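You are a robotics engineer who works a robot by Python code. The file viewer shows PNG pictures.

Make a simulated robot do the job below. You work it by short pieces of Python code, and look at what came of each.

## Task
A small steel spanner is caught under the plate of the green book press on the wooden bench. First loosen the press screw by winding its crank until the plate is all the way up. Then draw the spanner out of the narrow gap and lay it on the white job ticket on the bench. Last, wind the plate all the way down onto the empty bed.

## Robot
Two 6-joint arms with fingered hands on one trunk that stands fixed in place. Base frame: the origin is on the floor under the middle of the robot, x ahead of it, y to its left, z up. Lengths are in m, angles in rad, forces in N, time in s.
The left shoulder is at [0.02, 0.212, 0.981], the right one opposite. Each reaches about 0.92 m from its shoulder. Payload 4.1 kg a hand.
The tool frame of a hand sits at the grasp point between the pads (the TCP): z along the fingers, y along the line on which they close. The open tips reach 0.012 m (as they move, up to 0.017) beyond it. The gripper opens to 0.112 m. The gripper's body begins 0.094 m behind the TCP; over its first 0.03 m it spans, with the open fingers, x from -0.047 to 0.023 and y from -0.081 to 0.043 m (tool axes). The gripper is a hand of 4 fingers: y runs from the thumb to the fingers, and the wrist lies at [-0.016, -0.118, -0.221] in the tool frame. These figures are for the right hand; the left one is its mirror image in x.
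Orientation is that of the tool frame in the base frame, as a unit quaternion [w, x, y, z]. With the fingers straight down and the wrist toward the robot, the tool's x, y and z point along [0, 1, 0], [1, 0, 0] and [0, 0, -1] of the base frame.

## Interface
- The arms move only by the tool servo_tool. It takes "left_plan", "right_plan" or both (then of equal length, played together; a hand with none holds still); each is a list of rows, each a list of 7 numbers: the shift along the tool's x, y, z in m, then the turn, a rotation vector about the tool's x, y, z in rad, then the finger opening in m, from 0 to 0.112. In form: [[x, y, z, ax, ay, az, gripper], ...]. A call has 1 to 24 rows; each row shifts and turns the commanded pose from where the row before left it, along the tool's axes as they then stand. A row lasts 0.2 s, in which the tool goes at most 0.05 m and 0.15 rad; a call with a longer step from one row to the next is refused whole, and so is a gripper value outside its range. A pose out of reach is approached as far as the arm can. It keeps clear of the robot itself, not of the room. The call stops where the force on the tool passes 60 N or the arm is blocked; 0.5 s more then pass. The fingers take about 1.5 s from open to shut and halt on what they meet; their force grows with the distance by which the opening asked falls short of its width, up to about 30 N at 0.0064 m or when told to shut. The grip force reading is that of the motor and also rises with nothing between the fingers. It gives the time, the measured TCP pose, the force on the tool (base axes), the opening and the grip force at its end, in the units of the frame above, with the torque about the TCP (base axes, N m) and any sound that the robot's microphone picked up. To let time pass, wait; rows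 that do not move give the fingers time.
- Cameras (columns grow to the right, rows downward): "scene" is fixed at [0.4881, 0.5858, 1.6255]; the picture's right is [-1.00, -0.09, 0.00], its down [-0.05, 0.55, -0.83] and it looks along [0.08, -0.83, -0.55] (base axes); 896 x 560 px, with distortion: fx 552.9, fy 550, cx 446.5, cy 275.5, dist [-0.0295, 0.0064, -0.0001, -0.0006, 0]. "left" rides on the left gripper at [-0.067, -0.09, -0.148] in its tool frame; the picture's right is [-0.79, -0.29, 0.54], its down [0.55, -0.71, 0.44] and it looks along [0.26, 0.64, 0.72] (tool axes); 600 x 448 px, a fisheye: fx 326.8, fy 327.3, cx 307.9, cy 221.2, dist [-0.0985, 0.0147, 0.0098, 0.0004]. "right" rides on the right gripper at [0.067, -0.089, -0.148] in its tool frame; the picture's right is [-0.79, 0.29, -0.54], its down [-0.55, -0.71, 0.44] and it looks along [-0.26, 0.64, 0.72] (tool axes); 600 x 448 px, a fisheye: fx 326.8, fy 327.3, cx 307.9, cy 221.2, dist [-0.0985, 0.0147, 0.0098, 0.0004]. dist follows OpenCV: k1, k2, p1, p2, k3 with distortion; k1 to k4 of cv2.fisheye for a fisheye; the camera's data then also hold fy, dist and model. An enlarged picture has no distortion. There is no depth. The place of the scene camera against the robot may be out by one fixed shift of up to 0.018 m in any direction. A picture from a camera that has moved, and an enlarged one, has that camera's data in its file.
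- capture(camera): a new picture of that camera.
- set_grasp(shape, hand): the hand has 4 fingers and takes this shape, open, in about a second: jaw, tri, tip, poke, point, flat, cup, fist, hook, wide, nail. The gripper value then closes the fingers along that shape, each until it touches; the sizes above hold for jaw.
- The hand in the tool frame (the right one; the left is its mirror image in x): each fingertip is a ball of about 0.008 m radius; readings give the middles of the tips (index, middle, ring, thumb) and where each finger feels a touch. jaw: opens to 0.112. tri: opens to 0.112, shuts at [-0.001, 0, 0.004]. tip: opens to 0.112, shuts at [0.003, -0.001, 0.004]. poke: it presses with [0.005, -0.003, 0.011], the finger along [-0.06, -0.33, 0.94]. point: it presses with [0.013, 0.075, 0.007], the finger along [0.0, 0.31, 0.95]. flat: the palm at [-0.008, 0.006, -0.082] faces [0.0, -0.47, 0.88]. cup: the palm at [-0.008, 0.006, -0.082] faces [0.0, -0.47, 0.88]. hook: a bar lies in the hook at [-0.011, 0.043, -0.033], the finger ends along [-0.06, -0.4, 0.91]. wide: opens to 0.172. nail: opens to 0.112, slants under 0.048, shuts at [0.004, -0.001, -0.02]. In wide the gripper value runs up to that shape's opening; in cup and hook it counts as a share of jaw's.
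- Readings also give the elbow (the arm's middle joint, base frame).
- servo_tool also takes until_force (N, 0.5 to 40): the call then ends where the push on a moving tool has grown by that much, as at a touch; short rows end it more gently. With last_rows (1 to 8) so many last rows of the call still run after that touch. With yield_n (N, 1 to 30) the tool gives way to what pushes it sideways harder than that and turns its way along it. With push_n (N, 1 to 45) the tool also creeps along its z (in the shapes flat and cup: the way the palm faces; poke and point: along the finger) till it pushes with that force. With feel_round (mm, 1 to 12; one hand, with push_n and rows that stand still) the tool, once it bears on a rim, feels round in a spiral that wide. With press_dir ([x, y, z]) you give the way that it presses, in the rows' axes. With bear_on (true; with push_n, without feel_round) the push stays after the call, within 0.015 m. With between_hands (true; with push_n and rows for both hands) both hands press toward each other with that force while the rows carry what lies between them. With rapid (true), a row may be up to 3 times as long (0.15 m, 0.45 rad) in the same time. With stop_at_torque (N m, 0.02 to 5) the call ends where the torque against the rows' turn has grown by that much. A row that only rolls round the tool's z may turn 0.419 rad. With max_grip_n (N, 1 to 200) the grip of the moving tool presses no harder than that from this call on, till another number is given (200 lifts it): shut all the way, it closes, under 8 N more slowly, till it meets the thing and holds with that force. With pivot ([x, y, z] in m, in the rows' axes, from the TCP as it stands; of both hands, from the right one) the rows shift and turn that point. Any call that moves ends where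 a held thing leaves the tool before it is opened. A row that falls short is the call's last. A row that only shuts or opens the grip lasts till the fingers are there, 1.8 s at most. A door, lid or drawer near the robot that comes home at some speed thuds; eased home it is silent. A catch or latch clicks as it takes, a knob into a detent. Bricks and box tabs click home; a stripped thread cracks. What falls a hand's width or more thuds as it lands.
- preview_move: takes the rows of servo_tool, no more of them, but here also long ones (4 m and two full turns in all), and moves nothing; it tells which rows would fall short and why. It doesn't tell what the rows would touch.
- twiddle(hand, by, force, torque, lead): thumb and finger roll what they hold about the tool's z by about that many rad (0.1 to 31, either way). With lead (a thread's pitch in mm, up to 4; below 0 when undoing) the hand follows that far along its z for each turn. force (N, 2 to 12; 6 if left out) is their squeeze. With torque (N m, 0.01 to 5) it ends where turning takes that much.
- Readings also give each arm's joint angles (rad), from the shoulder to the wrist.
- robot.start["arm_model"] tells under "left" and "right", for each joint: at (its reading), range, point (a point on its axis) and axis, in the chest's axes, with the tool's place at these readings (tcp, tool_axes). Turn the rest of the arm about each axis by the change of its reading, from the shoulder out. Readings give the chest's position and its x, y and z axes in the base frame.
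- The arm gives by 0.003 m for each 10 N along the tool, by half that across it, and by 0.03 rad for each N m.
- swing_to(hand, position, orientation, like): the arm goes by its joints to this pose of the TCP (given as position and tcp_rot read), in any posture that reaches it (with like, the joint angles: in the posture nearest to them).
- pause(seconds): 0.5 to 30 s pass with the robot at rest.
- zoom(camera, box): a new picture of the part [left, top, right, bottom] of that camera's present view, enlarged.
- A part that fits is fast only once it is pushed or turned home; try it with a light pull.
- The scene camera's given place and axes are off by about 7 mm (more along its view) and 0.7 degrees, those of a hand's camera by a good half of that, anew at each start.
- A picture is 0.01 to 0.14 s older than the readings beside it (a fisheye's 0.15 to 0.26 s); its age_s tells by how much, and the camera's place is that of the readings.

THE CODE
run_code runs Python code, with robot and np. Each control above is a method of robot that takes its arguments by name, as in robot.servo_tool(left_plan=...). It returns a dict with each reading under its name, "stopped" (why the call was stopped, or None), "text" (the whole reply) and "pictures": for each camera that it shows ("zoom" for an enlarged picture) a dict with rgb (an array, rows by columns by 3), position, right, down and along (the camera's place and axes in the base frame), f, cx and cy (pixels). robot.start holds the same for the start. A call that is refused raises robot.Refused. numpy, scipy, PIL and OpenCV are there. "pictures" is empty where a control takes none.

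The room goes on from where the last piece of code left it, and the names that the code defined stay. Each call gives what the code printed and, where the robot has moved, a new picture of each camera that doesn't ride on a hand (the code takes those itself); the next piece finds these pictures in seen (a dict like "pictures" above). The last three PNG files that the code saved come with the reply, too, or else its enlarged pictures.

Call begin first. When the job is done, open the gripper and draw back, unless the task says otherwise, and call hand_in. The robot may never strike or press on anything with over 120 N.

Request:
begin()

```text
The code runs in /workdir/runs/start0.
clock: 0.0
left_position: [0.3126, 0.0757, 1.29]
left_tcp_rot: [0.0, 0.773, 0.634, 0.001]
left_ft_force: [0.3, 0.5, 0.2]
left_moment: [0.01, -0.05, 0.01]
left_finger_gap: 0.1116
left_gripper_force: 0.0
left_shape: jaw
left_fingertips: [[-0.0125, 0.0632, 0.0042], [0.0106, 0.0638, 0.0042], [0.0344, 0.0645, 0.0001], [0.0, -0.0639, 0.0021]]
left_joint angles: [-1.141, 0.03, 0.0, 1.47, -0.649, 1.529, 0.82]
left_elbow: [0.0399, 0.2996, 1.3428]
right_position: [0.3336, -0.2049, 1.2911]
right_tcp_rot: [0.0, 0.773, 0.634, 0.0]
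right_ft_force: [0.1, -0.1, 0.7]
right_moment: [-0.01, 0.06, 0.0]
right_finger_gap: 0.1114
right_gripper_force: 0.1
right_shape: jaw
right_fingertips: [[0.012, 0.0626, 0.003], [-0.0105, 0.0643, 0.0039], [-0.0334, 0.064, 0.0002], [-0.0001, -0.0637, 0.0019]]
right_joint angles: [-0.946, -0.082, 0.0, 1.511, -0.782, 1.637, 0.939]
right_elbow: [0.0223, -0.3357, 1.3359]
chest position: [0.001, 0.0007, 0.9817]
chest axes: [[1.0, 0.0, 0.0], [0.0, 1.0, 0.0], [0.0, 0.0, 1.0]]
at 0 s; pictures: scene
```

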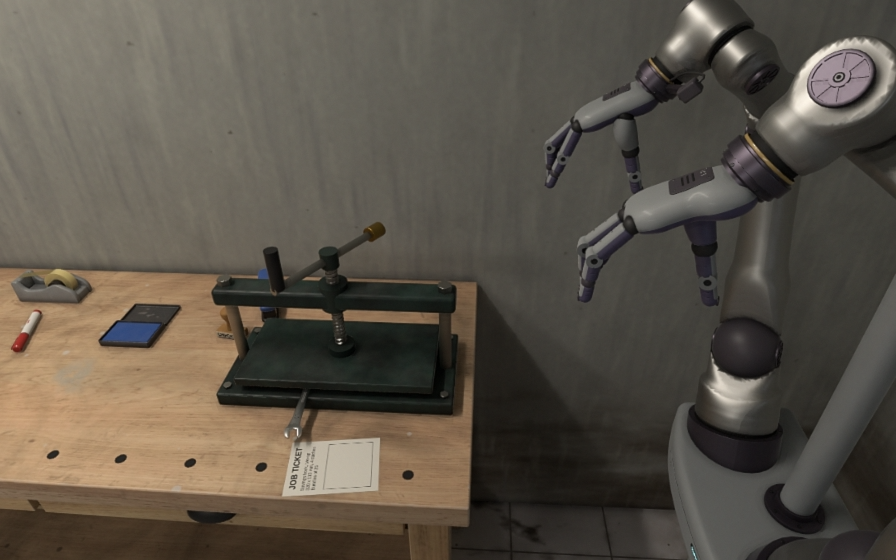

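```python
import numpy as np, json
from PIL import Image
print(robot.start.keys())
print(json.dumps(robot.start['arm_model'],default=lambda o:o.tolist()))
p=robot.start['pictures']['scene']
print({k:v for k,v in p.items() if k!='rgb'})
z=robot.zoom(camera='scene',box=[190,200,490,510])
print({k:v for k,v in z['pictures']['zoom'].items() if k!='rgb'}, z['pictures']['zoom']['rgb'].shape)
Image.fromarray(z['pictures']['zoom']['rgb']).save('z.png')
for c in ['left','right']:
    r=robot.capture(camera=c)
    Image.fromarray(r['pictures'][c]['rgb']).save(c+'.png')
    print({k:v for k,v in r['pictures'][c].items() if k!='rgb'})
```

```text
dict_keys(['stopped', 'text', 'clock', 'left_position', 'left_tcp_rot', 'left_ft_force', 'left_moment', 'left_finger_gap', 'left_gripper_force', 'left_shape', 'left_fingertips', 'left_joint angles', 'left_elbow', 'right_position', 'right_tcp_rot', 'right_ft_force', 'right_moment', 'right_finger_gap', 'right_gripper_force', 'right_shape', 'right_fingertips', 'right_joint angles', 'right_elbow', 'chest position', 'chest axes', 'pictures', 'arm_model'])
{"left": {"at": [-1.14179, 0.03019, 0.0, 1.47027, -0.64979, 1.52908, 0.81996], "range": [[-2.25147, 2.25147], [-1.46608, 2.05949], [0.0, 0.0], [0.03491, 2.56563], [-2.86234, 2.86234], [-2.00713, 2.00713], [-3.00197, 3.00197]], "point": [[0.02, 0.1566, -0.1514], [0.02, 0.2119, 0.0], [0.0214, 0.2473, 0.1059], [0.0398, 0.2985, 0.3633], [0.076, 0.2387, 0.4304], [0.1994, 0.1153, 0.5299], [0.2407, 0.107, 0.474]], "axis": [[0.0, 0.3429, 0.9394], [0.9094, 0.3907, -0.1426], [0.0, 0.0, 0.0], [0.9094, 0.3907, -0.1426], [-0.4149, 0.8281, -0.3771], [0.7064, 0.5544, 0.4401], [-0.5902, 0.1182, 0.7986]], "slides": [false, false, false, false, false, false, false], "tcp": [0.3121, 0.0759, 0.3086], "tool_axes":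 [[0.1964, 0.9805, 0.0], [0.9805, -0.1964, 0.0001], [0.0001, -0.0001, -1.0]]}, "right": {"at": [-0.9451, -0.08273, 0.0, 1.51163, -0.78243, 1.63747, 0.93899], "range": [[-2.25147, 2.25147], [-1.46608, 2.05949], [0.0, 0.0], [0.03491, 2.56563], [-2.86234, 2.86234], [-2.00713, 2.00713], [-3.00197, 3.00197]], "point": [[0.02, -0.1566, -0.1514], [0.02, -0.2119, 0.0], [0.0146, -0.2571, 0.102], [0.0232, -0.336, 0.3528], [0.0723, -0.2889, 0.4218], [0.2153, -0.1983, 0.5301], [0.2566, -0.2066, 0.4742]], "axis": [[0.0, 0.3429, -0.9394], [-0.8106, 0.5502, 0.2008], [0.0, 0.0, 0.0], [-0.8106, 0.5502, 0.2008], [0.5798, 0.7053, 0.408], [-0.5165, 0.7054, -0.4855], [0.5902, -0.1176, -0.7987]], "slides": [false, false, false, false, false, false, false], "tcp": [0.3344, -0.2052, 0.3087], "tool_axes": [[0.1956, 0.9807, 0.0002], [0.9807, -0.1956, 0.0], [0.0, 0.0002, -1.0]]}}
{'position': array([0.4881, 0.5858, 1.6255]), 'right': array([-0.9958, -0.0911,  0.    ]), 'down': array([-0.0505,  0.5519, -0.8324]), 'along': array([ 0.0758, -0.8289, -0.5542]), 'f': 552.9, 'cx': 446.5, 'cy': 275.5, 'fy': 550.0, 'dist': array([-0.0295,  0.0064, -0.0001, -0.0006,  0.    ]), 'model': 'radial', 'age_s': 0.082}
{'position': array([0.4881, 0.5858, 1.6255]), 'right': array([-0.9958, -0.0911,  0.    ]), 'down': array([-0.0505,  0.5519, -0.8324]), 'along': array([ 0.0758, -0.8289, -0.5542]), 'f': 989.8, 'cx': 640.6, 'cy': 136.6, 'age_s': 0.082} (563, 896, 3)
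{'position': array([0.2103, 0.0276, 1.4385]), 'right': array([-0.4364, -0.7209, -0.5384]), 'down': array([-0.5885,  0.6813, -0.4352]), 'along': array([ 0.6805,  0.127 , -0.7216]), 'f': 326.8, 'cx': 307.9, 'cy': 221.2, 'fy': 327.3, 'dist': array([-0.0985,  0.0147,  0.0098,  0.0004]), 'model': 'fisheye', 'age_s': 0.207}
{'position': array([ 0.2589, -0.1204,  1.437 ]), 'right': array([ 0.1257, -0.8335,  0.538 ]), 'down': array([-0.8047, -0.4029, -0.4362]), 'along': array([ 0.5803, -0.3781, -0.7213]), 'f': 326.8, 'cx': 307.9, 'cy': 221.2, 'fy': 327.3, 'dist': array([-0.0985,  0.0147,  0.0098,  0.0004]), 'model': 'fisheye', 'age_s': 0.184}
at 0 s; pictures: z.png, left.png, right.png
```

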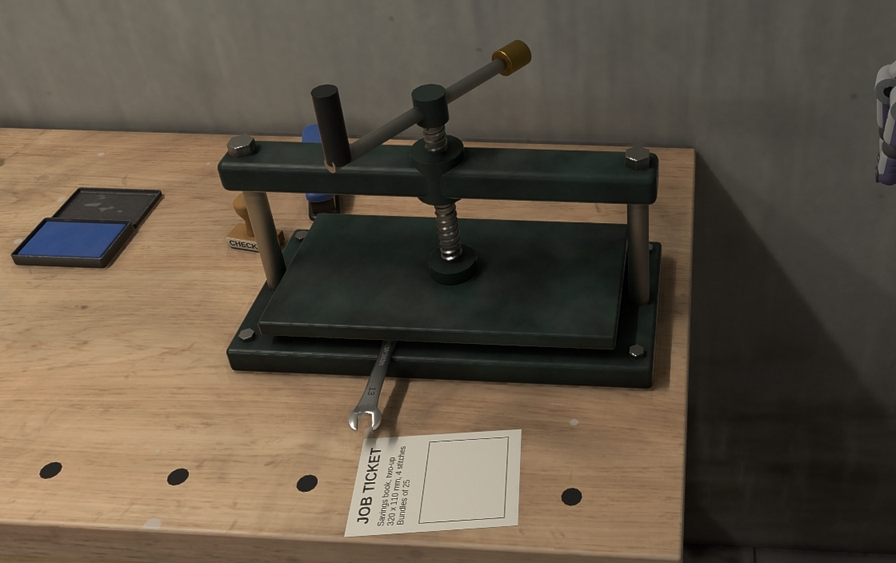

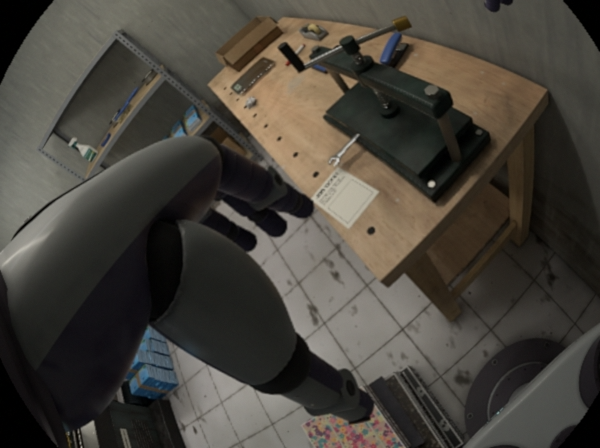

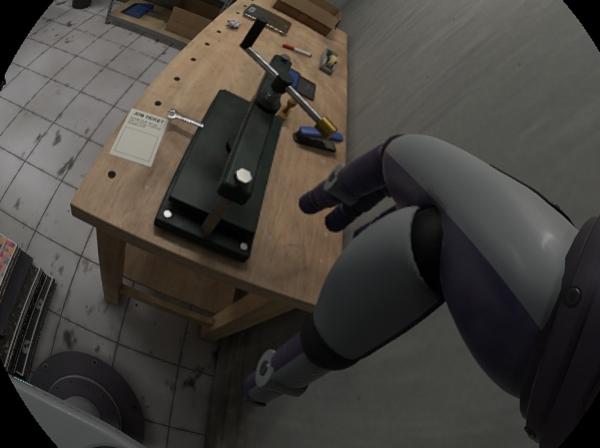

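```python
import cv2
from scipy.spatial.transform import Rotation as Rot
def ray(p,u,v):
    fx=p['f']; fy=p.get('fy',fx)
    K=np.array([[fx,0,p['cx']],[0,fy,p['cy']],[0,0,1.]])
    pt=np.array([[[u,v]]],float)
    m=p.get('model')
    if m=='fisheye': n=cv2.fisheye.undistortPoints(pt,K,np.array(p['dist'],float))[0,0]
    elif m=='radial': n=cv2.undistortPoints(pt,K,np.array(p['dist'],float))[0,0]
    else: n=np.array([(u-p['cx'])/fx,(v-p['cy'])/fy])
    d=n[0]*np.array(p['right'])+n[1]*np.array(p['down'])+np.array(p['along'])
    return np.array(p['position'],float), d/np.linalg.norm(d)
def proj(p,X):
    X=np.atleast_2d(np.array(X,float))-np.array(p['position'])
    C=np.stack([X@p['right'],X@p['down'],X@p['along']],1)
    fx=p['f']; fy=p.get('fy',fx)
    K=np.array([[fx,0,p['cx']],[0,fy,p['cy']],[0,0,1.]])
    m=p.get('model')
    if m=='fisheye': o=cv2.fisheye.projectPoints(C[None],np.zeros(3),np.zeros(3),K,np.array(p['dist'],float))[0].reshape(-1,2)
    elif m=='radial': o=cv2.projectPoints(C,np.zeros(3),np.zeros(3),K,np.array(p['dist'],float))[0].reshape(-1,2)
    else: o=np.stack([C[:,0]/C[:,2]*fx+p['cx'],C[:,1]/C[:,2]*fy+p['cy']],1)
    return o
def tri(*obs):
    A=np.zeros((3,3));b=np.zeros(3);R=[]
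    for p,u,v in obs:
        o,d=ray(p,u,v);M=np.eye(3)-np.outer(d,d);A+=M;b+=M@o;R.append((o,M))
    X=np.linalg.solve(A,b)
    return X,[round(float(np.linalg.norm(M@(X-o))),4) for o,M in R]
def onz(p,u,v,z):
    o,d=ray(p,u,v);return o+d*(z-o[2])/d[2]
np.set_printoptions(precision=4,suppress=True)
S0=robot.start['pictures']['scene']; Z0=z['pictures']['zoom']
L0=robot.capture(camera='left')['pictures']['left']; R0=robot.capture(camera='right')['pictures']['right']
zl=robot.zoom(camera='left',box=[260,0,520,240])['pictures']['zoom']
zr=robot.zoom(camera='right',box=[90,10,370,270])['pictures']['zoom']
Image.fromarray(zl['rgb']).save('zl.png');Image.fromarray(zr['rgb']).save('zr.png')
print(zl['rgb'].shape,zr['rgb'].shape)
```

```text
(600, 600, 3) (600, 600, 3)
at 0 s; pictures: zl.png, zr.png
```

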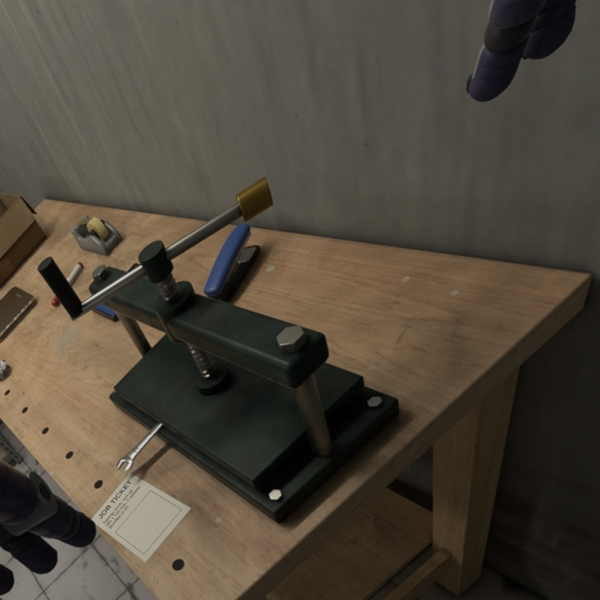

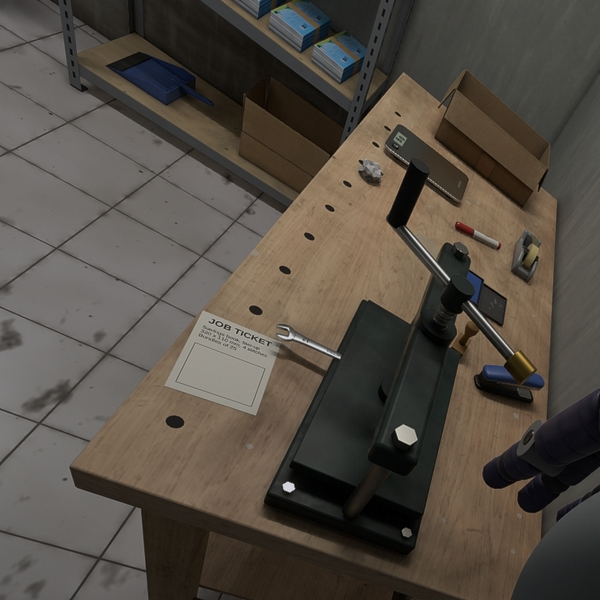

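```python
pts={
'nearbolt_top':[(Z0,638,153),(zl,290,335),(zr,405,435)],
'farbolt_top':[(Z0,240,142),(zl,100,270),(zr,461,247)],
'hub_top':[(Z0,429,91),(zl,152,250),(zr,461,285)],
'handle_top':[(Z0,324,91),(zl,46,263),(zr,420,165)],
'handle_bot':[(Z0,338,160),(zl,74,311),(zr,398,218)],
'brass':[(Z0,512,57),(zl,255,199),(zr,520,367)],
'basebolt_nl':[(Z0,637,349),(zl,275,494),(zr,288,486)],
'basebolt_nr':[(zl,374,401),(zr,407,532)],
'hole':[(Z0,571,496),(zl,178,565),(zr,175,422)],
'tick_a':[(Z0,521,430),(zl,191,508),(zr,256,415)],
'tick_b':[(Z0,518,525),(zl,145,562),(zr,165,385)],
'tick_c':[(Z0,345,536),(zl,93,519),(zr,202,311)],
'span_head':[(Z0,366,413),(zl,126,462),(zr,286,333)],
'span_in':[(Z0,388,343),(zl,161,425),(zr,340,356)],
'bench_corner':[(zr,71,467),(Z0,681,560)],
'bench_corner2':[(zl,590,273),(Z0,694,149)],
}
for k,v in pts.items():
    print(k,*tri(*v))
```

```text
nearbolt_top [ 0.5608 -0.1954  1.0893] [0.0044, 0.0098, 0.0063]
farbolt_top [ 0.953  -0.1844  1.0894] [0.0076, 0.0119, 0.0061]
hub_top [ 0.7562 -0.1897  1.1524] [0.0053, 0.0114, 0.007]
handle_top [ 0.813  -0.0936  1.2081] [0.0063, 0.0101, 0.005]
handle_bot [ 0.8138 -0.0913  1.1416] [0.0076, 0.0078, 0.0028]
brass [ 0.6996 -0.2911  1.1371] [0.0067, 0.0116, 0.0063]
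basebolt_nl [ 0.555  -0.1136  0.9079] [0.0028, 0.0081, 0.006]
basebolt_nr [ 0.529  -0.2567  0.9574] [0.0031, 0.0031]
hole [0.5998 0.0365 0.8713] [0.0013, 0.005, 0.0041]
tick_a [ 0.66   -0.0349  0.8706] [0.0032, 0.0069, 0.0049]
tick_b [0.6422 0.0698 0.873 ] [0.0021, 0.0048, 0.0036]
tick_c [0.7876 0.0924 0.8721] [0.0028, 0.0077, 0.0055]
span_head [ 0.8    -0.0157  0.9018] [0.0031, 0.0076, 0.005]
span_in [ 0.8021 -0.0972  0.909 ] [0.0025, 0.0085, 0.0066]
bench_corner [0.4997 0.091  0.8708] [0.0004, 0.0004]
bench_corner2 [ 0.521  -0.5676  0.8455] [0.007, 0.007]
at 0 s; pictures: none, as the robot has not moved
```

```python
from scipy.optimize import least_squares
AM=robot.start['arm_model']; CH=np.array(robot.start['chest position'])
IDX=[0,1,3,4,5,6]
def fk(hand,q,full=False):
    m=AM[hand]; R=np.eye(3); t=np.zeros(3); P=[]
    for i in range(7):
        a=np.array(m['axis'][i]); p=np.array(m['point'][i])
        P.append(R@p+t+CH)
        if i==2: continue
        Ri=Rot.from_rotvec(a/np.linalg.norm(a)*(q[i]-m['at'][i])).as_matrix()
        t=t+R@(p-Ri@p); R=R@Ri
    T=R@np.array(m['tcp'])+t+CH; Rt=R@np.array(m['tool_axes']).T
    return (T,Rt,np.array(P)) if full else (T,Rt)
def q2R(q): return Rot.from_quat([q[1],q[2],q[3],q[0]]).as_matrix()
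def R2q(R):
    q=Rot.from_matrix(R).as_quat(); return [q[3],q[0],q[1],q[2]]
def ik(hand,T,R,q0):
    rg=np.array(AM[hand]['range'])[IDX]
    def f(x):
        q=np.zeros(7);q[IDX]=x
        t,r=fk(hand,q)
        return np.r_[t-T,0.2*Rot.from_matrix(r@R.T).as_rotvec()]
    x0=np.clip(np.array(q0)[IDX],rg[:,0]+1e-3,rg[:,1]-1e-3)
    s=least_squares(f,x0,bounds=(rg[:,0],rg[:,1]),max_nfev=60)
    q=np.zeros(7);q[IDX]=s.x
    return q,np.linalg.norm(s.fun)
for h in ['left','right']:
    T,R,P=fk(h,robot.start[h+'_joint angles'],True); print(T,R,P,sep='\n')
    print('wrist in tool',R.T@(P[5]-T), R.T@(P[6]-T))
    for e in [0.035,0.2,0.4,0.6,0.8,1.0]:
        q=np.array(AM[h]['at']);q[3]=e
        P=fk(h,q,True)[2]; print(e,np.linalg.norm(P[5]-P[1]))
Image.fromarray(robot.zoom(camera='scene',box=[250,215,400,365])['pictures']['zoom']['rgb']).save('z.png')
Image.fromarray(robot.zoom(camera='scene',box=[250,360,400,500])['pictures']['zoom']['rgb']).save('z2.png')
```

```text
[0.3132 0.0767 1.2903]
[[ 0.1959  0.9806 -0.0006]
 [ 0.9806 -0.1959 -0.0009]
 [-0.0009 -0.0004 -1.    ]]
[[0.021  0.1573 0.8303]
 [0.021  0.2126 0.9817]
 [0.0224 0.248  1.0876]
 [0.0408 0.2993 1.345 ]
 [0.0771 0.2395 1.4121]
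 [0.2006 0.1163 1.5116]
 [0.2419 0.1079 1.4557]]
wrist in tool [ 0.0165 -0.1182 -0.2213] [ 0.0165 -0.0761 -0.1654]
0.035 0.6578806716696435
0.2 0.664262374515041
0.4 0.6660690218944172
0.6 0.6613631602184135
0.8 0.6501948955509922
1.0 0.6326835086400593
[ 0.3355 -0.2039  1.2905]
[[ 0.1944  0.9809  0.0003]
 [ 0.9809 -0.1944  0.0006]
 [ 0.0007  0.0002 -1.    ]]
[[ 0.021  -0.1559  0.8303]
 [ 0.021  -0.2112  0.9817]
 [ 0.0157 -0.2563  1.0837]
 [ 0.0244 -0.3351  1.3346]
 [ 0.0734 -0.2879  1.4036]
 [ 0.2163 -0.1972  1.5119]
 [ 0.2576 -0.2054  1.456 ]]
wrist in tool [-0.0165 -0.1182 -0.2214] [-0.0166 -0.076  -0.1655]
0.035 0.6580960479840406
0.2 0.6650587616816885
0.4 0.6675509465621283
0.6 0.6635033679883637
0.8 0.6529588809502342
1.0 0.6360294154129997
at 0 s; pictures: z.png, z2.png
```

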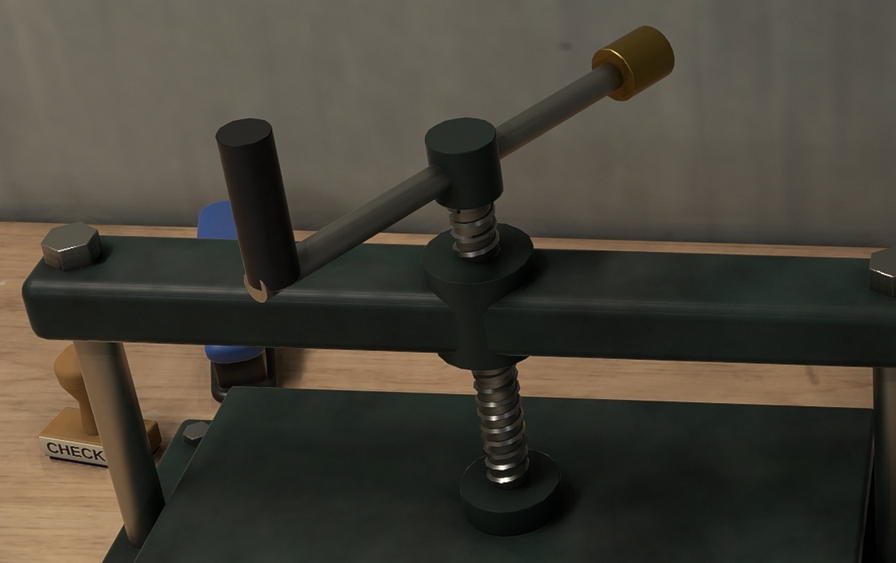

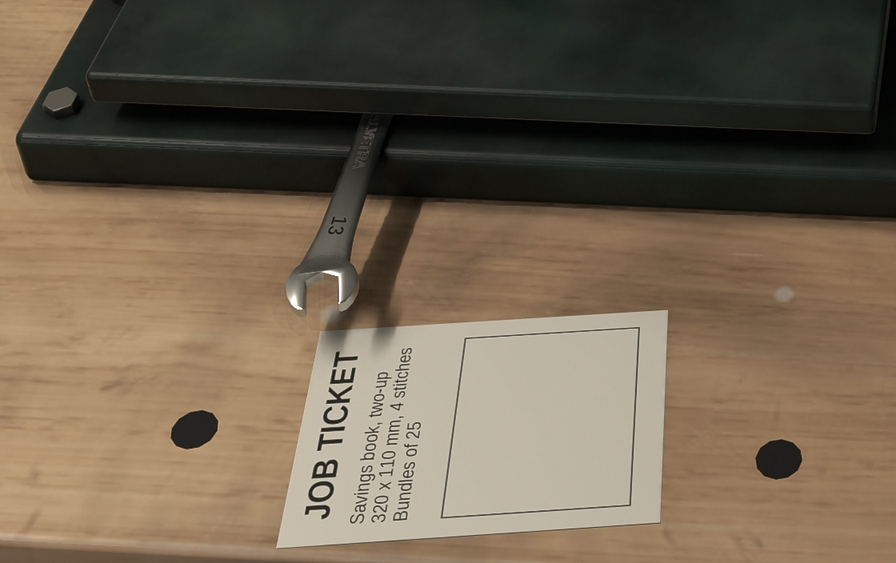

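```python
def Rhs(yaw,pitch,roll=0):
    # right hand, handshake: z forward, y to the right, x up ; pitch>0 = down
    R0=np.array([[0,0,1],[0,-1,0],[1,0,0]],float)
    return Rot.from_euler('ZYX',[yaw,pitch,roll],degrees=True).as_matrix()@R0
qR=np.array(robot.start['right_joint angles']); qL=np.array(robot.start['left_joint angles'])
rng=np.random.default_rng(0)
def allik(hand,T,R,n=25):
    rg=np.array(AM[hand]['range']); out=[]
    for i in range(n):
        q0=rng.uniform(rg[:,0],rg[:,1]); q,e=ik(hand,T,R,q0)
        if e<1e-4 and not any(np.abs(q-o).max()<0.02 for o in out): out.append(q)
    return out
for yaw,pitch in [(25,15),(25,25),(25,35),(10,25)]:
    print('yaw',yaw,'pitch',pitch)
    R=Rhs(yaw,pitch)
    for zz in [1.195,1.245]:
        w=np.array([0.871,-0.19,zz])+R@[-0.0165,-0.118,-0.2214]
        print(' wrist',w,np.linalg.norm(w-[0.021,-0.2112,0.9817]))
    for q in allik('right',np.array([0.756,-0.19,1.2]),R): print('  ',q,fk('right',q,True)[2][3])
```

```text
yaw 25 pitch 15
 wrist [ 0.6234 -0.1752  1.2364] 0.6550441172680825
 wrist [ 0.6234 -0.1752  1.2864] 0.6760541928075843
   [-0.2473  0.5587  0.      1.151   1.5693 -0.5258 -0.4317] [ 0.2422 -0.2604  1.2792]
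   [-0.1673  0.522   0.      1.5924 -2.2665  0.5976 -2.7968] [ 0.235  -0.2817  1.2802]
yaw 25 pitch 25
 wrist [ 0.633  -0.1708  1.2736] 0.6792155958211733
 wrist [ 0.633  -0.1708  1.3236] 0.7021575222647979
   [-0.2281  0.5827  0.      1.0037  1.9629 -0.6211 -0.9373] [ 0.25   -0.261   1.2731]
   [-0.2443  0.5355  0.      1.4913 -1.8226  0.6049  2.9832] [ 0.2356 -0.2644  1.2834]
yaw 25 pitch 35
 wrist [ 0.6482 -0.1637  1.3085] 0.7088010363111263
 wrist [ 0.6482 -0.1637  1.3585] 0.7331959427761873
   [-0.2319  0.6507  0.      0.7935  2.1951 -0.8205 -1.2983] [ 0.2686 -0.2503  1.2593]
   [-0.3204  0.5948  0.      1.2869 -1.3966  0.7286  2.4739] [ 0.2475 -0.2393  1.278 ]
yaw 10 pitch 25
 wrist [ 0.646  -0.1098  1.2736] 0.6972471630825556
 wrist [ 0.646  -0.1098  1.3236] 0.7196144571178379
   [-0.3538  0.6388  0.      1.3801 -1.7034  0.9449  3.002 ] [ 0.2565 -0.2245  1.2719]
   [-0.3454  0.6914  0.      0.8603  1.7783 -0.9542 -0.7166] [ 0.2706 -0.2172  1.2601]
at 0 s; pictures: none, as the robot has not moved
```

```python
ST={'r':robot.start}
CMD={}
def pose(hand,r=None):
    r=r or ST['r']; return np.array(r[hand+'_position']),q2R(r[hand+'_tcp_rot'])
def sync(hand): CMD[hand]=pose(hand)
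for h in ['left','right']: sync(h)
GR={'left':0.112,'right':0.112}
def show(hand,r=None):
    r=r or ST['r']
    print(hand,'t',r['clock'],'pos',r[hand+'_position'],'F',r[hand+'_ft_force'],'M',r[hand+'_moment'],'gap',r[hand+'_finger_gap'],'gf',r[hand+'_gripper_force'],'stop',r['stopped'])
def rows_for(hand,poses,grips=None):
    T,R=CMD[hand]; rows=[]
    for i,(T2,R2) in enumerate(poses):
        g=GR[hand] if grips is None else (grips if np.isscalar(grips) else grips[i])
        rows.append([*map(float,R.T@(T2-T)),*map(float,Rot.from_matrix(R.T@R2).as_rotvec()),float(g)])
        T,R=T2,R2
    return rows
def play(hand,poses,grips=None,**kw):
    rows=rows_for(hand,poses,grips)
    r=robot.servo_tool(**{hand+'_plan':rows},**kw); ST['r']=r; GR[hand]=rows[-1][6]
    if r['stopped']: sync(hand)
    else: CMD[hand]=poses[-1]
    return r
def interp(A,B,step=0.03,astep=0.1):
    rv=Rot.from_matrix(A[1].T@B[1]).as_rotvec()
    n=max(1,int(np.ceil(max(np.linalg.norm(B[0]-A[0])/step,np.linalg.norm(rv)/astep))))
    return [(A[0]+(B[0]-A[0])*k/n,A[1]@Rot.from_rotvec(rv*k/n).as_matrix()) for k in range(1,n+1)]
def move(hand,T,R=None,g=None,step=0.03,astep=0.1,**kw):
    R=CMD[hand][1] if R is None else R
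    P=interp(CMD[hand],(np.array(T,float),R),step,astep)
    for i in range(0,len(P),24):
        r=play(hand,P[i:i+24],g,**kw)
        if r['stopped']: print('STOPPED',r['stopped']); break
    return r
def swing(hand,T,R,like=None):
    kw={} if like is None else {'like':[float(x) for x in like]}
    r=robot.swing_to(hand=hand,position=[float(x) for x in T],orientation=[float(x) for x in R2q(R)],**kw); ST['r']=r
    CMD[hand]=(np.array(T,float),R)
    if r['stopped']: sync(hand)
    return r
VIEWS={'left':[],'right':[]}
def snap(hand,name=None,keep=True):
    ST['r']=robot.pause(seconds=0.5)
    p=robot.capture(camera=hand)['pictures'][hand]
    p['pose']=pose(hand)
    if keep: VIEWS[hand].append(p)
    if name: Image.fromarray(p['rgb']).save(name)
    return p
def zoomto(cam,box,name):
    p=robot.zoom(camera=cam,box=[int(b) for b in box])['pictures']['zoom']; Image.fromarray(p['rgb']).save(name); return p
L0['pose']=pose('left');R0['pose']=pose('right');VIEWS['left'].append(L0);VIEWS['right'].append(R0)
# branch study
for q0 in [np.array([-0.2473,0.5587,0,1.151,1.5693,-0.5258,-0.4317]),np.array([-0.1673,0.522,0,1.5924,-2.2665,0.5976,-2.7968])]:
    q=q0
    for a in range(180,541,30):
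        T=np.array([0.756+0.115*np.cos(np.radians(a)),-0.19+0.115*np.sin(np.radians(a)),1.21])
        pit=17-9*np.cos(np.radians(a))
        q,e=ik('right',T,Rhs(26,pit),q); print(a,q,round(e,4),fk('right',q,True)[2][3])
for q in allik('right',np.array([0.52,-0.2,1.33]),Rhs(25,25)): print(q,fk('right',q,True)[2][3])
```

```text
180 [-0.3221  0.2712  0.      1.4618  1.7765 -0.6639 -0.6977] 0.0 [ 0.1488 -0.2908  1.3241]
210 [-0.1678  0.2553  0.      1.4317  1.8551 -0.515  -0.8133] 0.0 [ 0.1483 -0.3113  1.3188]
240 [-0.0364  0.3376  0.      1.3014  1.9604 -0.3719 -0.9226] 0.0 [ 0.1784 -0.3221  1.3023]
270 [ 0.0252  0.4906  0.      1.0939  2.0683 -0.288  -1.0042] 0.0 [ 0.2283 -0.3228  1.2722]
300 [ 0.0174  0.6767  0.      0.836   2.1505 -0.2778 -1.0522] 0.0 [ 0.2824 -0.3072  1.2314]
330 [-0.0388  0.8606  0.      0.5649  2.1981 -0.3332 -1.0804] 0.0 [ 0.3267 -0.2738  1.1879]
360 [-0.1271  0.9854  0.      0.379   2.1612 -0.4247 -1.0479] 0.0 [ 0.3486 -0.232   1.1608]
390 [-0.241   0.9615  0.      0.4646  1.951  -0.5094 -0.8428] 0.0 [ 0.3376 -0.2009  1.1805]
420 [-0.3523  0.8417  0.      0.7156  1.7552 -0.6111 -0.6359] 0.0 [ 0.3043 -0.1891  1.2249]
450 [-0.4333  0.6891  0.      0.9838  1.6811 -0.7093 -0.5446] 0.0 [ 0.2613 -0.1974  1.268 ]
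480 [-0.4659  0.5259  0.      1.2166  1.6853 -0.766  -0.5427] 0.0 [ 0.216  -0.2232  1.3006]
510 [-0.4315  0.3746  0.      1.3848  1.7224 -0.7551 -0.6002] 0.0 [ 0.1754 -0.2587  1.319 ]
540 [-0.3221  0.2712  0.      1.4618  1.7765 -0.6639 -0.6977] 0.0 [ 0.1488 -0.2908  1.3241]
180 [-0.2665  0.2258  0.      1.9645 -2.0672  0.6667 -3.002 ] 0.0105 [ 0.1355 -0.3035  1.3256]
210 [-0.1163  0.2136  0.      1.9    -2.1487  0.5191 -3.002 ] 0.0064 [ 0.1346 -0.3208  1.3207]
240 [-0.0052  0.3013  0.      1.7259 -2.2119  0.3935 -2.9764] 0.0 [ 0.1661 -0.3287  1.3057]
270 [ 0.0545  0.4551  0.      1.4971 -2.3546  0.318  -2.8255] 0.0 [ 0.2169 -0.3304  1.2771]
300 [ 0.0357  0.635   0.      1.2506 -2.3563  0.304  -2.7888] 0.0 [ 0.2709 -0.315   1.2399]
330 [-0.0359  0.7998  0.      1.0389 -2.232   0.3385 -2.878 ] 0.0 [ 0.3131 -0.2814  1.2045]
360 [-0.132   0.8993  0.      0.933  -2.1062  0.4151 -2.98  ] 0.0 [ 0.3323 -0.2421  1.1867]
390 [-0.2302  0.8873  0.      1.0139 -2.0673  0.5282 -2.9957] 0.0 [ 0.3243 -0.2154  1.2004]
420 [-0.3234  0.7871  0.      1.2281 -2.0411  0.6508 -2.9889] 0.0 [ 0.2953 -0.2061  1.2359]
450 [-0.3982  0.643   0.      1.4776 -1.9922  0.7466 -3.002 ] 0.0006 [ 0.2535 -0.214   1.2746]
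480 [-0.4267  0.4808  0.      1.7158 -1.9712  0.7916 -3.002 ] 0.0044 [ 0.207  -0.2392  1.3049]
510 [-0.3858  0.329   0.      1.8933 -1.9935  0.7685 -3.002 ] 0.0089 [ 0.1643 -0.2733  1.3215]
540 [-0.2665  0.2258  0.      1.9645 -2.0672  0.6667 -3.002 ] 0.0105 [ 0.1355 -0.3035  1.3256]
[-0.5124 -0.0113  0.      1.4434  1.9766 -0.9424 -0.981 ] [ 0.049  -0.3242  1.3371]
[-0.6092 -0.0518  0.      1.9036 -1.4801  0.9334  2.6968] [ 0.0349 -0.3302  1.336 ]
at 0 s; pictures: none, as the robot has not moved
```

```python
try:
    r=swing('right',[0.52,-0.2,1.36],Rhs(25,25),like=[-0.55,0,0,1.4,1.98,-0.94,-0.98]); show('right'); print(r['right_joint angles']); print(r['text'][:300])
    p=snap('right','r1.png')
except robot.Refused as e: print(e)
```

```text
right t 4.1 pos [0.5193, -0.2003, 1.3583] F [-0.2, 0.2, 0.3] M [-0.04, 0.0, 0.0] gap 0.1116 gf 0.0 stop None
[-0.534, 0.016, 0.0, 1.316, 2.026, -1.004, -1.079]
clock: 4.1
left_position: [0.3126, 0.0757, 1.29]
left_tcp_rot: [0.0, 0.773, 0.634, 0.001]
left_ft_force: [0.8, -0.4, 0.5]
left_moment: [0.01, 0.0, -0.01]
left_finger_gap: 0.1116
left_gripper_force: 0.2
left_shape: jaw
left_fingertips: [[-0.0125, 0.0632, 0.0042], [0.0106, 0.0638, 0.0042], [0.0344, 0.
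at 5 s; pictures: scene, r1.png
```

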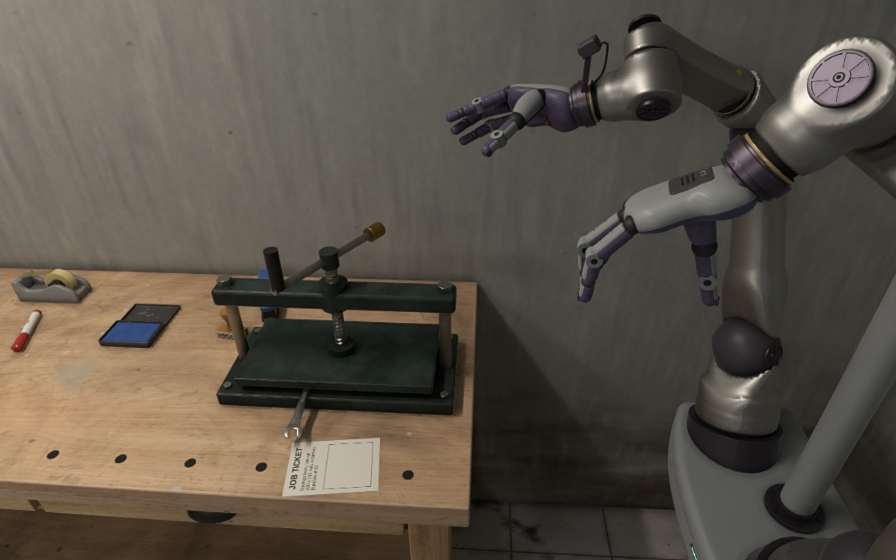

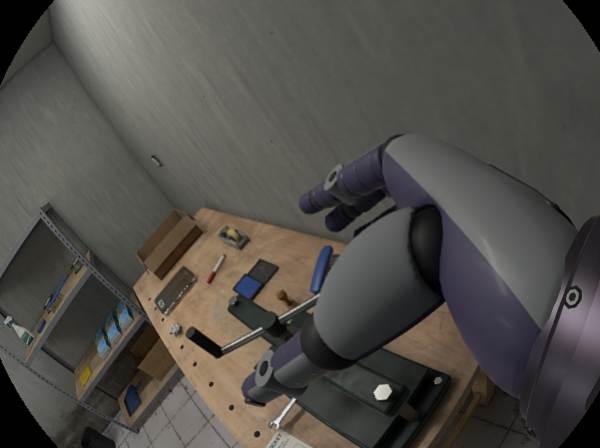

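```python
def curq(h): return np.array(ST['r'][h+'_joint angles'])
def chk(hand,T,R):
    q=curq(hand); worst=0
    for t,r in interp(CMD[hand],(np.array(T,float),R),0.05,0.15):
        q,e=ik(hand,t,r,q); worst=max(worst,e)
    return worst,q
views=[([0.56,-0.30,1.31],Rhs(25,50)),([0.62,-0.33,1.30],Rhs(45,45,-15)),([0.62,-0.22,1.30],Rhs(5,45,-25)),([0.60,-0.14,1.30],Rhs(10,45,10))]
ims=[]
for T,R in views:
    e,q=chk('right',T,R); print(e,q)
    if e<1e-3:
        move('right',T,R); show('right'); ims.append(snap('right')['rgb'])
while len(ims)<4: ims.append(np.zeros_like(ims[0]))
Image.fromarray(np.vstack([np.hstack(ims[:2]),np.hstack(ims[2:])])).save('m.png')
```

```text
4.7373244865994885e-09 [-0.2174  0.2051  0.      0.9101  2.3663 -1.2374 -1.7648]
right t 6.1 pos [0.56, -0.3012, 1.3115] F [0.4, 0.8, 0.1] M [0.0, 0.02, 0.0] gap 0.1116 gf 0.0 stop None
0.0339186861575673 [ 0.0638  0.2298  0.      1.0132  2.8623 -0.7701 -2.447 ]
4.797160664584179e-10 [-0.4621  0.3611  0.      0.9771  1.8972 -1.1705 -1.4546]
right t 7.9 pos [0.6202, -0.2204, 1.2981] F [0.0, 0.5, 0.2] M [0.02, 0.01, -0.02] gap 0.1116 gf 0.0 stop None
8.70017975945716e-09 [-0.6097  0.6864  0.      0.3378  2.0003 -1.7199 -1.2688]
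right t 10.1 pos [0.5997, -0.1407, 1.3021] F [-0.2, 0.5, 0.8] M [0.01, 0.0, 0.0] gap 0.1116 gf 0.1 stop None
at 11 s; pictures: scene, m.png
```

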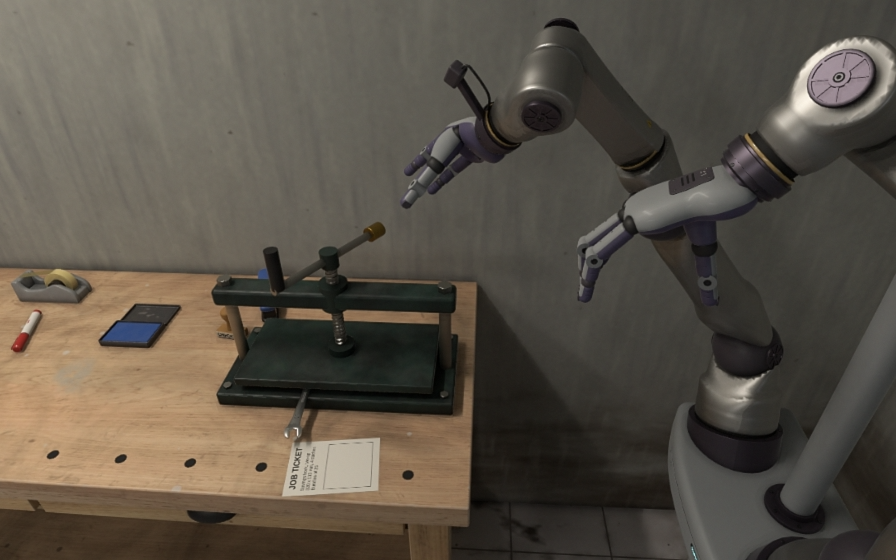

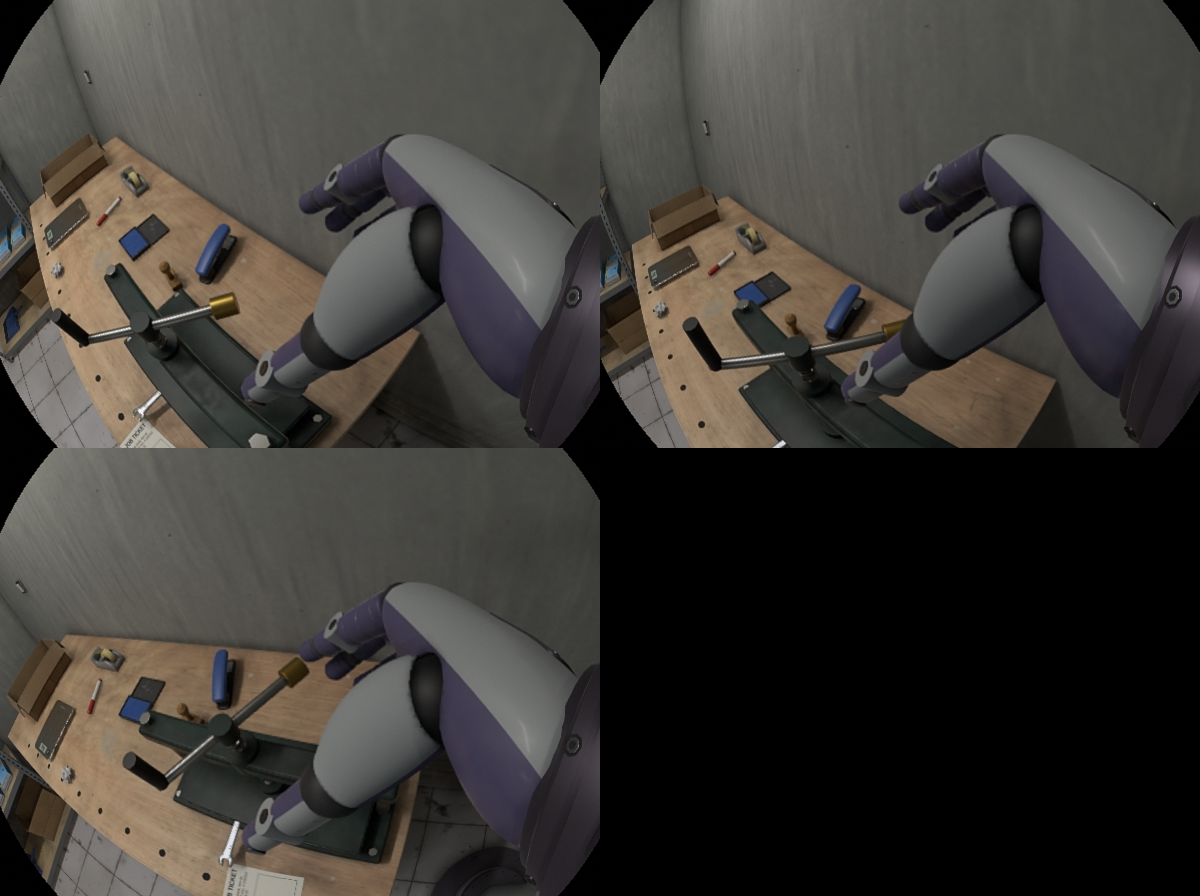

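```python
sift=cv2.SIFT_create(contrastThreshold=0.015)
def feats(p):
    if 'kp' in p: return
    g=cv2.cvtColor(p['rgb'],cv2.COLOR_RGB2GRAY); g=cv2.resize(g,None,fx=2,fy=2,interpolation=cv2.INTER_CUBIC)
    k,d=sift.detectAndCompute(g,None)
    p['kp']=(np.array([x.pt for x in k])+0.5)/2-0.5-0.125; p['des']=d
    K=np.array([[p['f'],0,p['cx']],[0,p['fy'],p['cy']],[0,0,1.]])
    und=cv2.fisheye.undistortPoints if p['model']=='fisheye' else cv2.undistortPoints
    n=und(p['kp'][:,None,:].copy(),K,np.array(p['dist'],float))[:,0]
    n=np.c_[n,np.ones(len(n))]; p['n']=n/np.linalg.norm(n,axis=1)[:,None]
def camR(p): return np.array([p['right'],p['down'],p['along']]).T
def corr(p,x):
    R=camR(p); return np.array(p['position'])+R@x[:3], R@Rot.from_rotvec(x[3:6]).as_matrix()
def fix(p,x):
    o,R=corr(p,x); q=dict(p); q['position']=o; q['right'],q['down'],q['along']=R.T; return q
def epi(a,b,ia,ib,xa,xb):
    oa,Ra=corr(a,xa); ob,Rb=corr(b,xb); da=a['n'][ia]@Ra.T; db=b['n'][ib]@Rb.T
    t=ob-oa; t/=np.linalg.norm(t)
    na=np.cross(t,da); nb=np.cross(t,db)
    return (na*db).sum(1)/np.sqrt((na**2).sum(1)+(nb**2).sum(1))*327
def matches(a,b,xa=np.zeros(6),xb=np.zeros(6),tol=8):
    feats(a);feats(b)
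    m=cv2.BFMatcher().knnMatch(a['des'],b['des'],k=2)
    m=np.array([(x.queryIdx,x.trainIdx) for x,y in m if x.distance<0.75*y.distance]).reshape(-1,2)
    if len(m)==0: return m
    k=np.linalg.norm(a['kp'][m[:,0]]-b['kp'][m[:,1]],axis=1)>4
    m=m[k]; e=epi(a,b,m[:,0],m[:,1],xa,xb)
    return m[np.abs(e)<tol]
def calib(V):
    M=[(i,j,matches(V[i],V[j])) for i in range(len(V)) for j in range(i)]
    M=[m for m in M if len(m[2])>5]
    print([(i,j,len(m)) for i,j,m in M])
    def f(x): return np.concatenate([epi(V[i],V[j],m[:,0],m[:,1],x,x) for i,j,m in M]+[x[:3]/0.004*0.5,x[3:]/0.007*0.5])
    s=least_squares(f,np.zeros(6),loss='cauchy',f_scale=0.4,x_scale=0.005)
    print('med before',np.median(np.abs(f(np.zeros(6)))),'after',np.median(np.abs(s.fun)),'x',s.x,'sd',0.4*np.sqrt(np.diag(np.linalg.inv(s.jac.T@s.jac))))
    return s.x
XR=calib(VIEWS['right'])
for p in VIEWS['right']:
    T,R=p['pose']; print(R.T@(p['position']-T), R.T@p['along'])
```

```text
[(1, 0, 133), (2, 0, 96), (2, 1, 155), (3, 0, 80), (3, 1, 159), (3, 2, 165), (4, 0, 106), (4, 1, 132), (4, 2, 158), (4, 3, 230)]
med before 0.92810936660193 after 0.2601008174463339 x [ 0.0054  0.0018  0.0001  0.001   0.0072 -0.0015] sd [0.0005 0.0003 0.0004 0.0003 0.0005 0.0005]
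[ 0.0682 -0.0898 -0.1459] [-0.2572  0.6431  0.7213]
[ 0.0665 -0.0891 -0.1476] [-0.2584  0.6417  0.722 ]
[ 0.0669 -0.0904 -0.1467] [-0.2563  0.6446  0.7203]
[ 0.0673 -0.0895 -0.1494] [-0.2608  0.6416  0.7213]
[ 0.0668 -0.0897 -0.1471] [-0.2571  0.6459  0.7188]
at 11 s; pictures: none, as the robot has not moved
```

```python
VR=[fix(p,XR) for p in VIEWS['right']]
def crop(p,c,half=20,s=8,marks=()):
    u,v=int(round(c[0])),int(round(c[1]))
    im=Image.fromarray(p['rgb']).crop((u-half,v-half,u+half,v+half)).resize((2*half*s,2*half*s),Image.BICUBIC)
    a=np.array(im); a=(255*(a/255.)**0.6).astype(np.uint8)
    for m in marks:
        x,y=(m[0]-(u-half)+0.5)*s,(m[1]-(v-half)+0.5)*s
        cv2.circle(a,(int(x),int(y)),1,(255,0,0),-1)
    return a
def circ(c,r,n=24): 
    a=np.linspace(0,2*np.pi,n,endpoint=False); return np.array(c)+r*np.c_[np.cos(a),np.sin(a),0*a]
Hb=np.array([0.756,-0.19,1.152]);Ht=np.array([0.813,-0.0936,1.208])
def ov(items,name,V=VR,half=20,s=6):
    rows=[]
    for c,pts in items:
        rows.append(np.hstack([crop(p,proj(p,c)[0],half,s,proj(p,pts)) for p in V]))
    Image.fromarray(np.vstack(rows)).save(name)
ov([(Hb,np.vstack([Hb,circ(Hb,0.015)])),(Ht,np.vstack([Ht,circ(Ht,0.011)]))],'o.png')
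for X in (Hb,Ht): print([proj(p,X)[0].round(1).tolist() for p in VR])
```

```text
[[284.0, 78.2], [267.0, 321.0], [138.7, 322.0], [194.4, 347.5], [218.4, 278.1]]
[[260.6, 19.8], [189.1, 332.7], [55.1, 314.6], [88.4, 324.4], [127.0, 313.4]]
at 11 s; pictures: o.png
```

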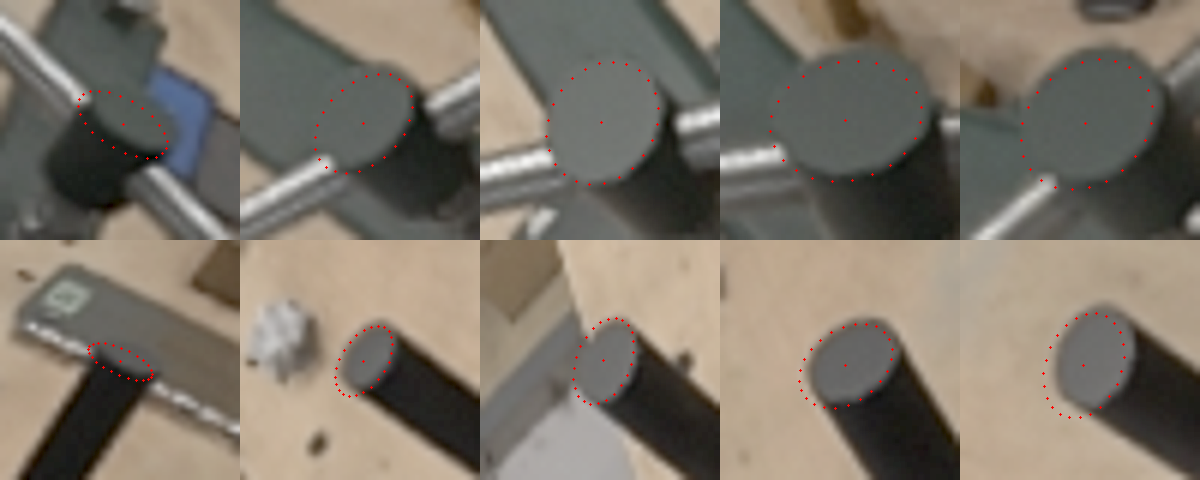

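```python
def pick(X,xy,V=VR,half=20,s=6):
    o=[]
    for p,c in zip(V,xy):
        if c is None: continue
        u,v=proj(p,X)[0]; o.append((p,round(u)-half+c[0]/s-0.5,round(v)-half+c[1]/s-0.5))
    return tri(*o)
Hb2,e=pick(Hb,[(132,123),(127,117),(123,121),(130,112),(132,113)]);print(Hb2,e)
Ht2,e=pick(Ht,[(125,122),(130,117),(128,122),(135,120),(135,117)]);print(Ht2,e)
print('radius',np.linalg.norm((Ht2-Hb2)[:2]),np.degrees(np.arctan2(*(Ht2-Hb2)[1::-1])))
Hb,Ht=Hb2,Ht2
d=(Ht-Hb)*[1,1,0]; d/=np.linalg.norm(d)
Br=Hb-d*0.115+[0,0,-0.016]; Hl=Ht-[0,0,0.065]
NB=np.array([0.5608,-0.1954,1.0893]);FB=np.array([0.953,-0.1844,1.0894]);SH=np.array([0.8,-0.0157,0.9018]);BB=np.array([0.555,-0.1136,0.9079])
ov([(X,X) for X in (Br,Hl,NB,FB,SH,BB)],'o.png')
```

```text
[ 0.7534 -0.1914  1.1552] [0.0003, 0.0006, 0.0003, 0.0006, 0.0001]
[ 0.8088 -0.096   1.2103] [0.0009, 0.0003, 0.0002, 0.0006, 0.0003]
radius 0.11034174846123562 59.83025204276036
at 11 s; pictures: o.png
```

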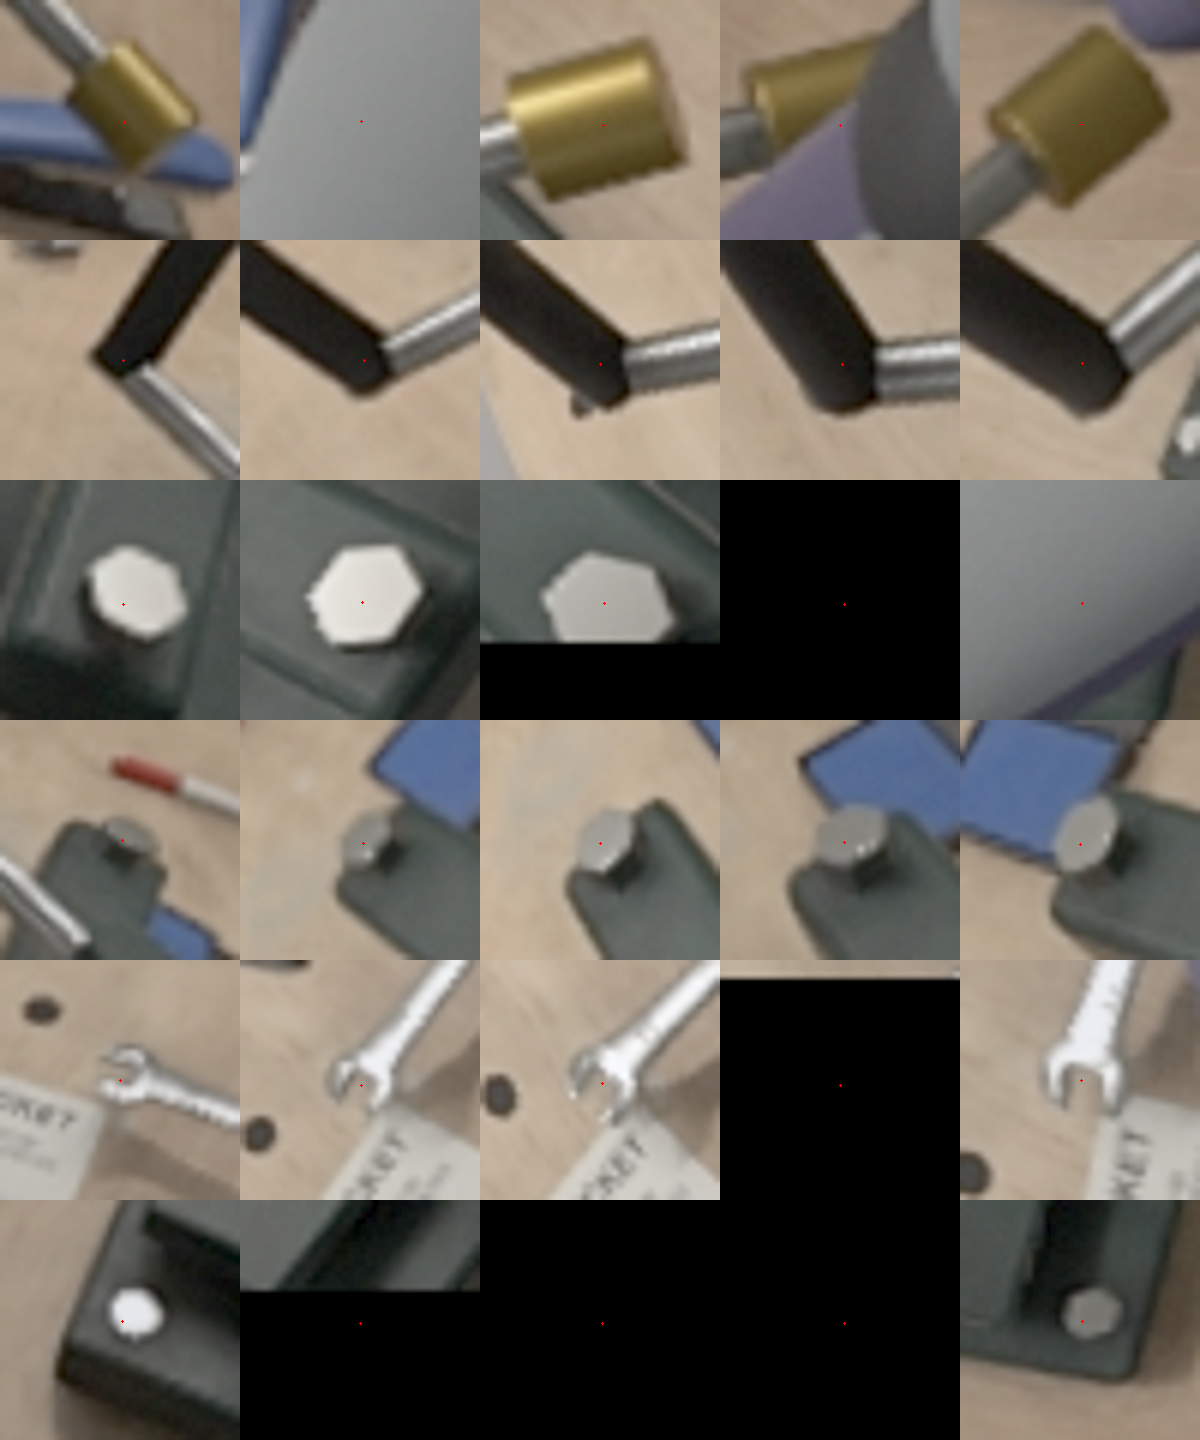

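```python
NB,e=pick(NB,[(138,112),(124,115),(128,124),None,None]);print(NB,e)
FB,e=pick(FB,[(132,113),(125,118),(126,121),(131,112),(127,116)]);print(FB,e)
BB,e=pick(BB,[(136,112),None,None,None,(132,113)]);print(BB,e)
SH,e=pick(SH,[(135,118),(125,110),(123,115),None,(123,108)]);print(SH,e)
obs=[(NB,(638,153)),(FB,(240,142)),(Hb,(429,91)),(Ht,(324,91)),(BB,(637,349)),(SH,(366,412))]
def f(x): return np.concatenate([proj(fix(Z0,x),X)[0]-uv for X,uv in obs]+[x[:3]/0.01,x[3:]/0.012])
s=least_squares(f,np.zeros(6)); XS=s.x; print(XS,s.fun)
move('right',[0.56,-0.17,1.30],Rhs(25,12)); show('right')
ims=[]
def scz(X,half=80):
    u,v=proj(fix(S0,XS),X)[0]; return fix(robot.zoom(camera='scene',box=[int(u-half*1.6),int(v-half),int(u+half*1.6),int(v+half)])['pictures']['zoom'],XS)
r=play('right',[CMD['right']],0.02); print(r['right_fingertips'])
a=scz(CMD['right'][0]+[-0.1,0,0])['rgb']; b=snap('right',keep=False)['rgb']
Image.fromarray(a).save('a.png');Image.fromarray(b).save('b.png')
```

```text
[ 0.5584 -0.1964  1.0976] [0.0006, 0.0005, 0.0005]
[ 0.9436 -0.186   1.0976] [0.0018, 0.0006, 0.0019, 0.0007, 0.0007]
[ 0.5528 -0.1163  0.9206] [0.0004, 0.0004]
[ 0.7983 -0.0215  0.9085] [0.0004, 0.0014, 0.0008, 0.0009]
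[-0.0021  0.0014  0.0038  0.0121  0.0062  0.0052] [ 0.0912 -1.464   1.7493 -2.5399 -0.4259  2.5271  0.2038  0.6957  0.2605
 -1.9694 -1.8269  2.418  -0.2113  0.1375  0.3788  1.0117  0.5137  0.4337]
right t 12.4 pos [0.5602, -0.1706, 1.3002] F [0.3, 0.8, 0.0] M [0.03, -0.02, -0.01] gap 0.1116 gf 0.1 stop None
[[0.0067, 0.0156, 0.0039], [-0.0107, 0.0177, 0.0042], [-0.0308, 0.0192, 0.0009], [0.0003, -0.0174, 0.0026]]
at 15 s; pictures: scene, a.png, b.png
```

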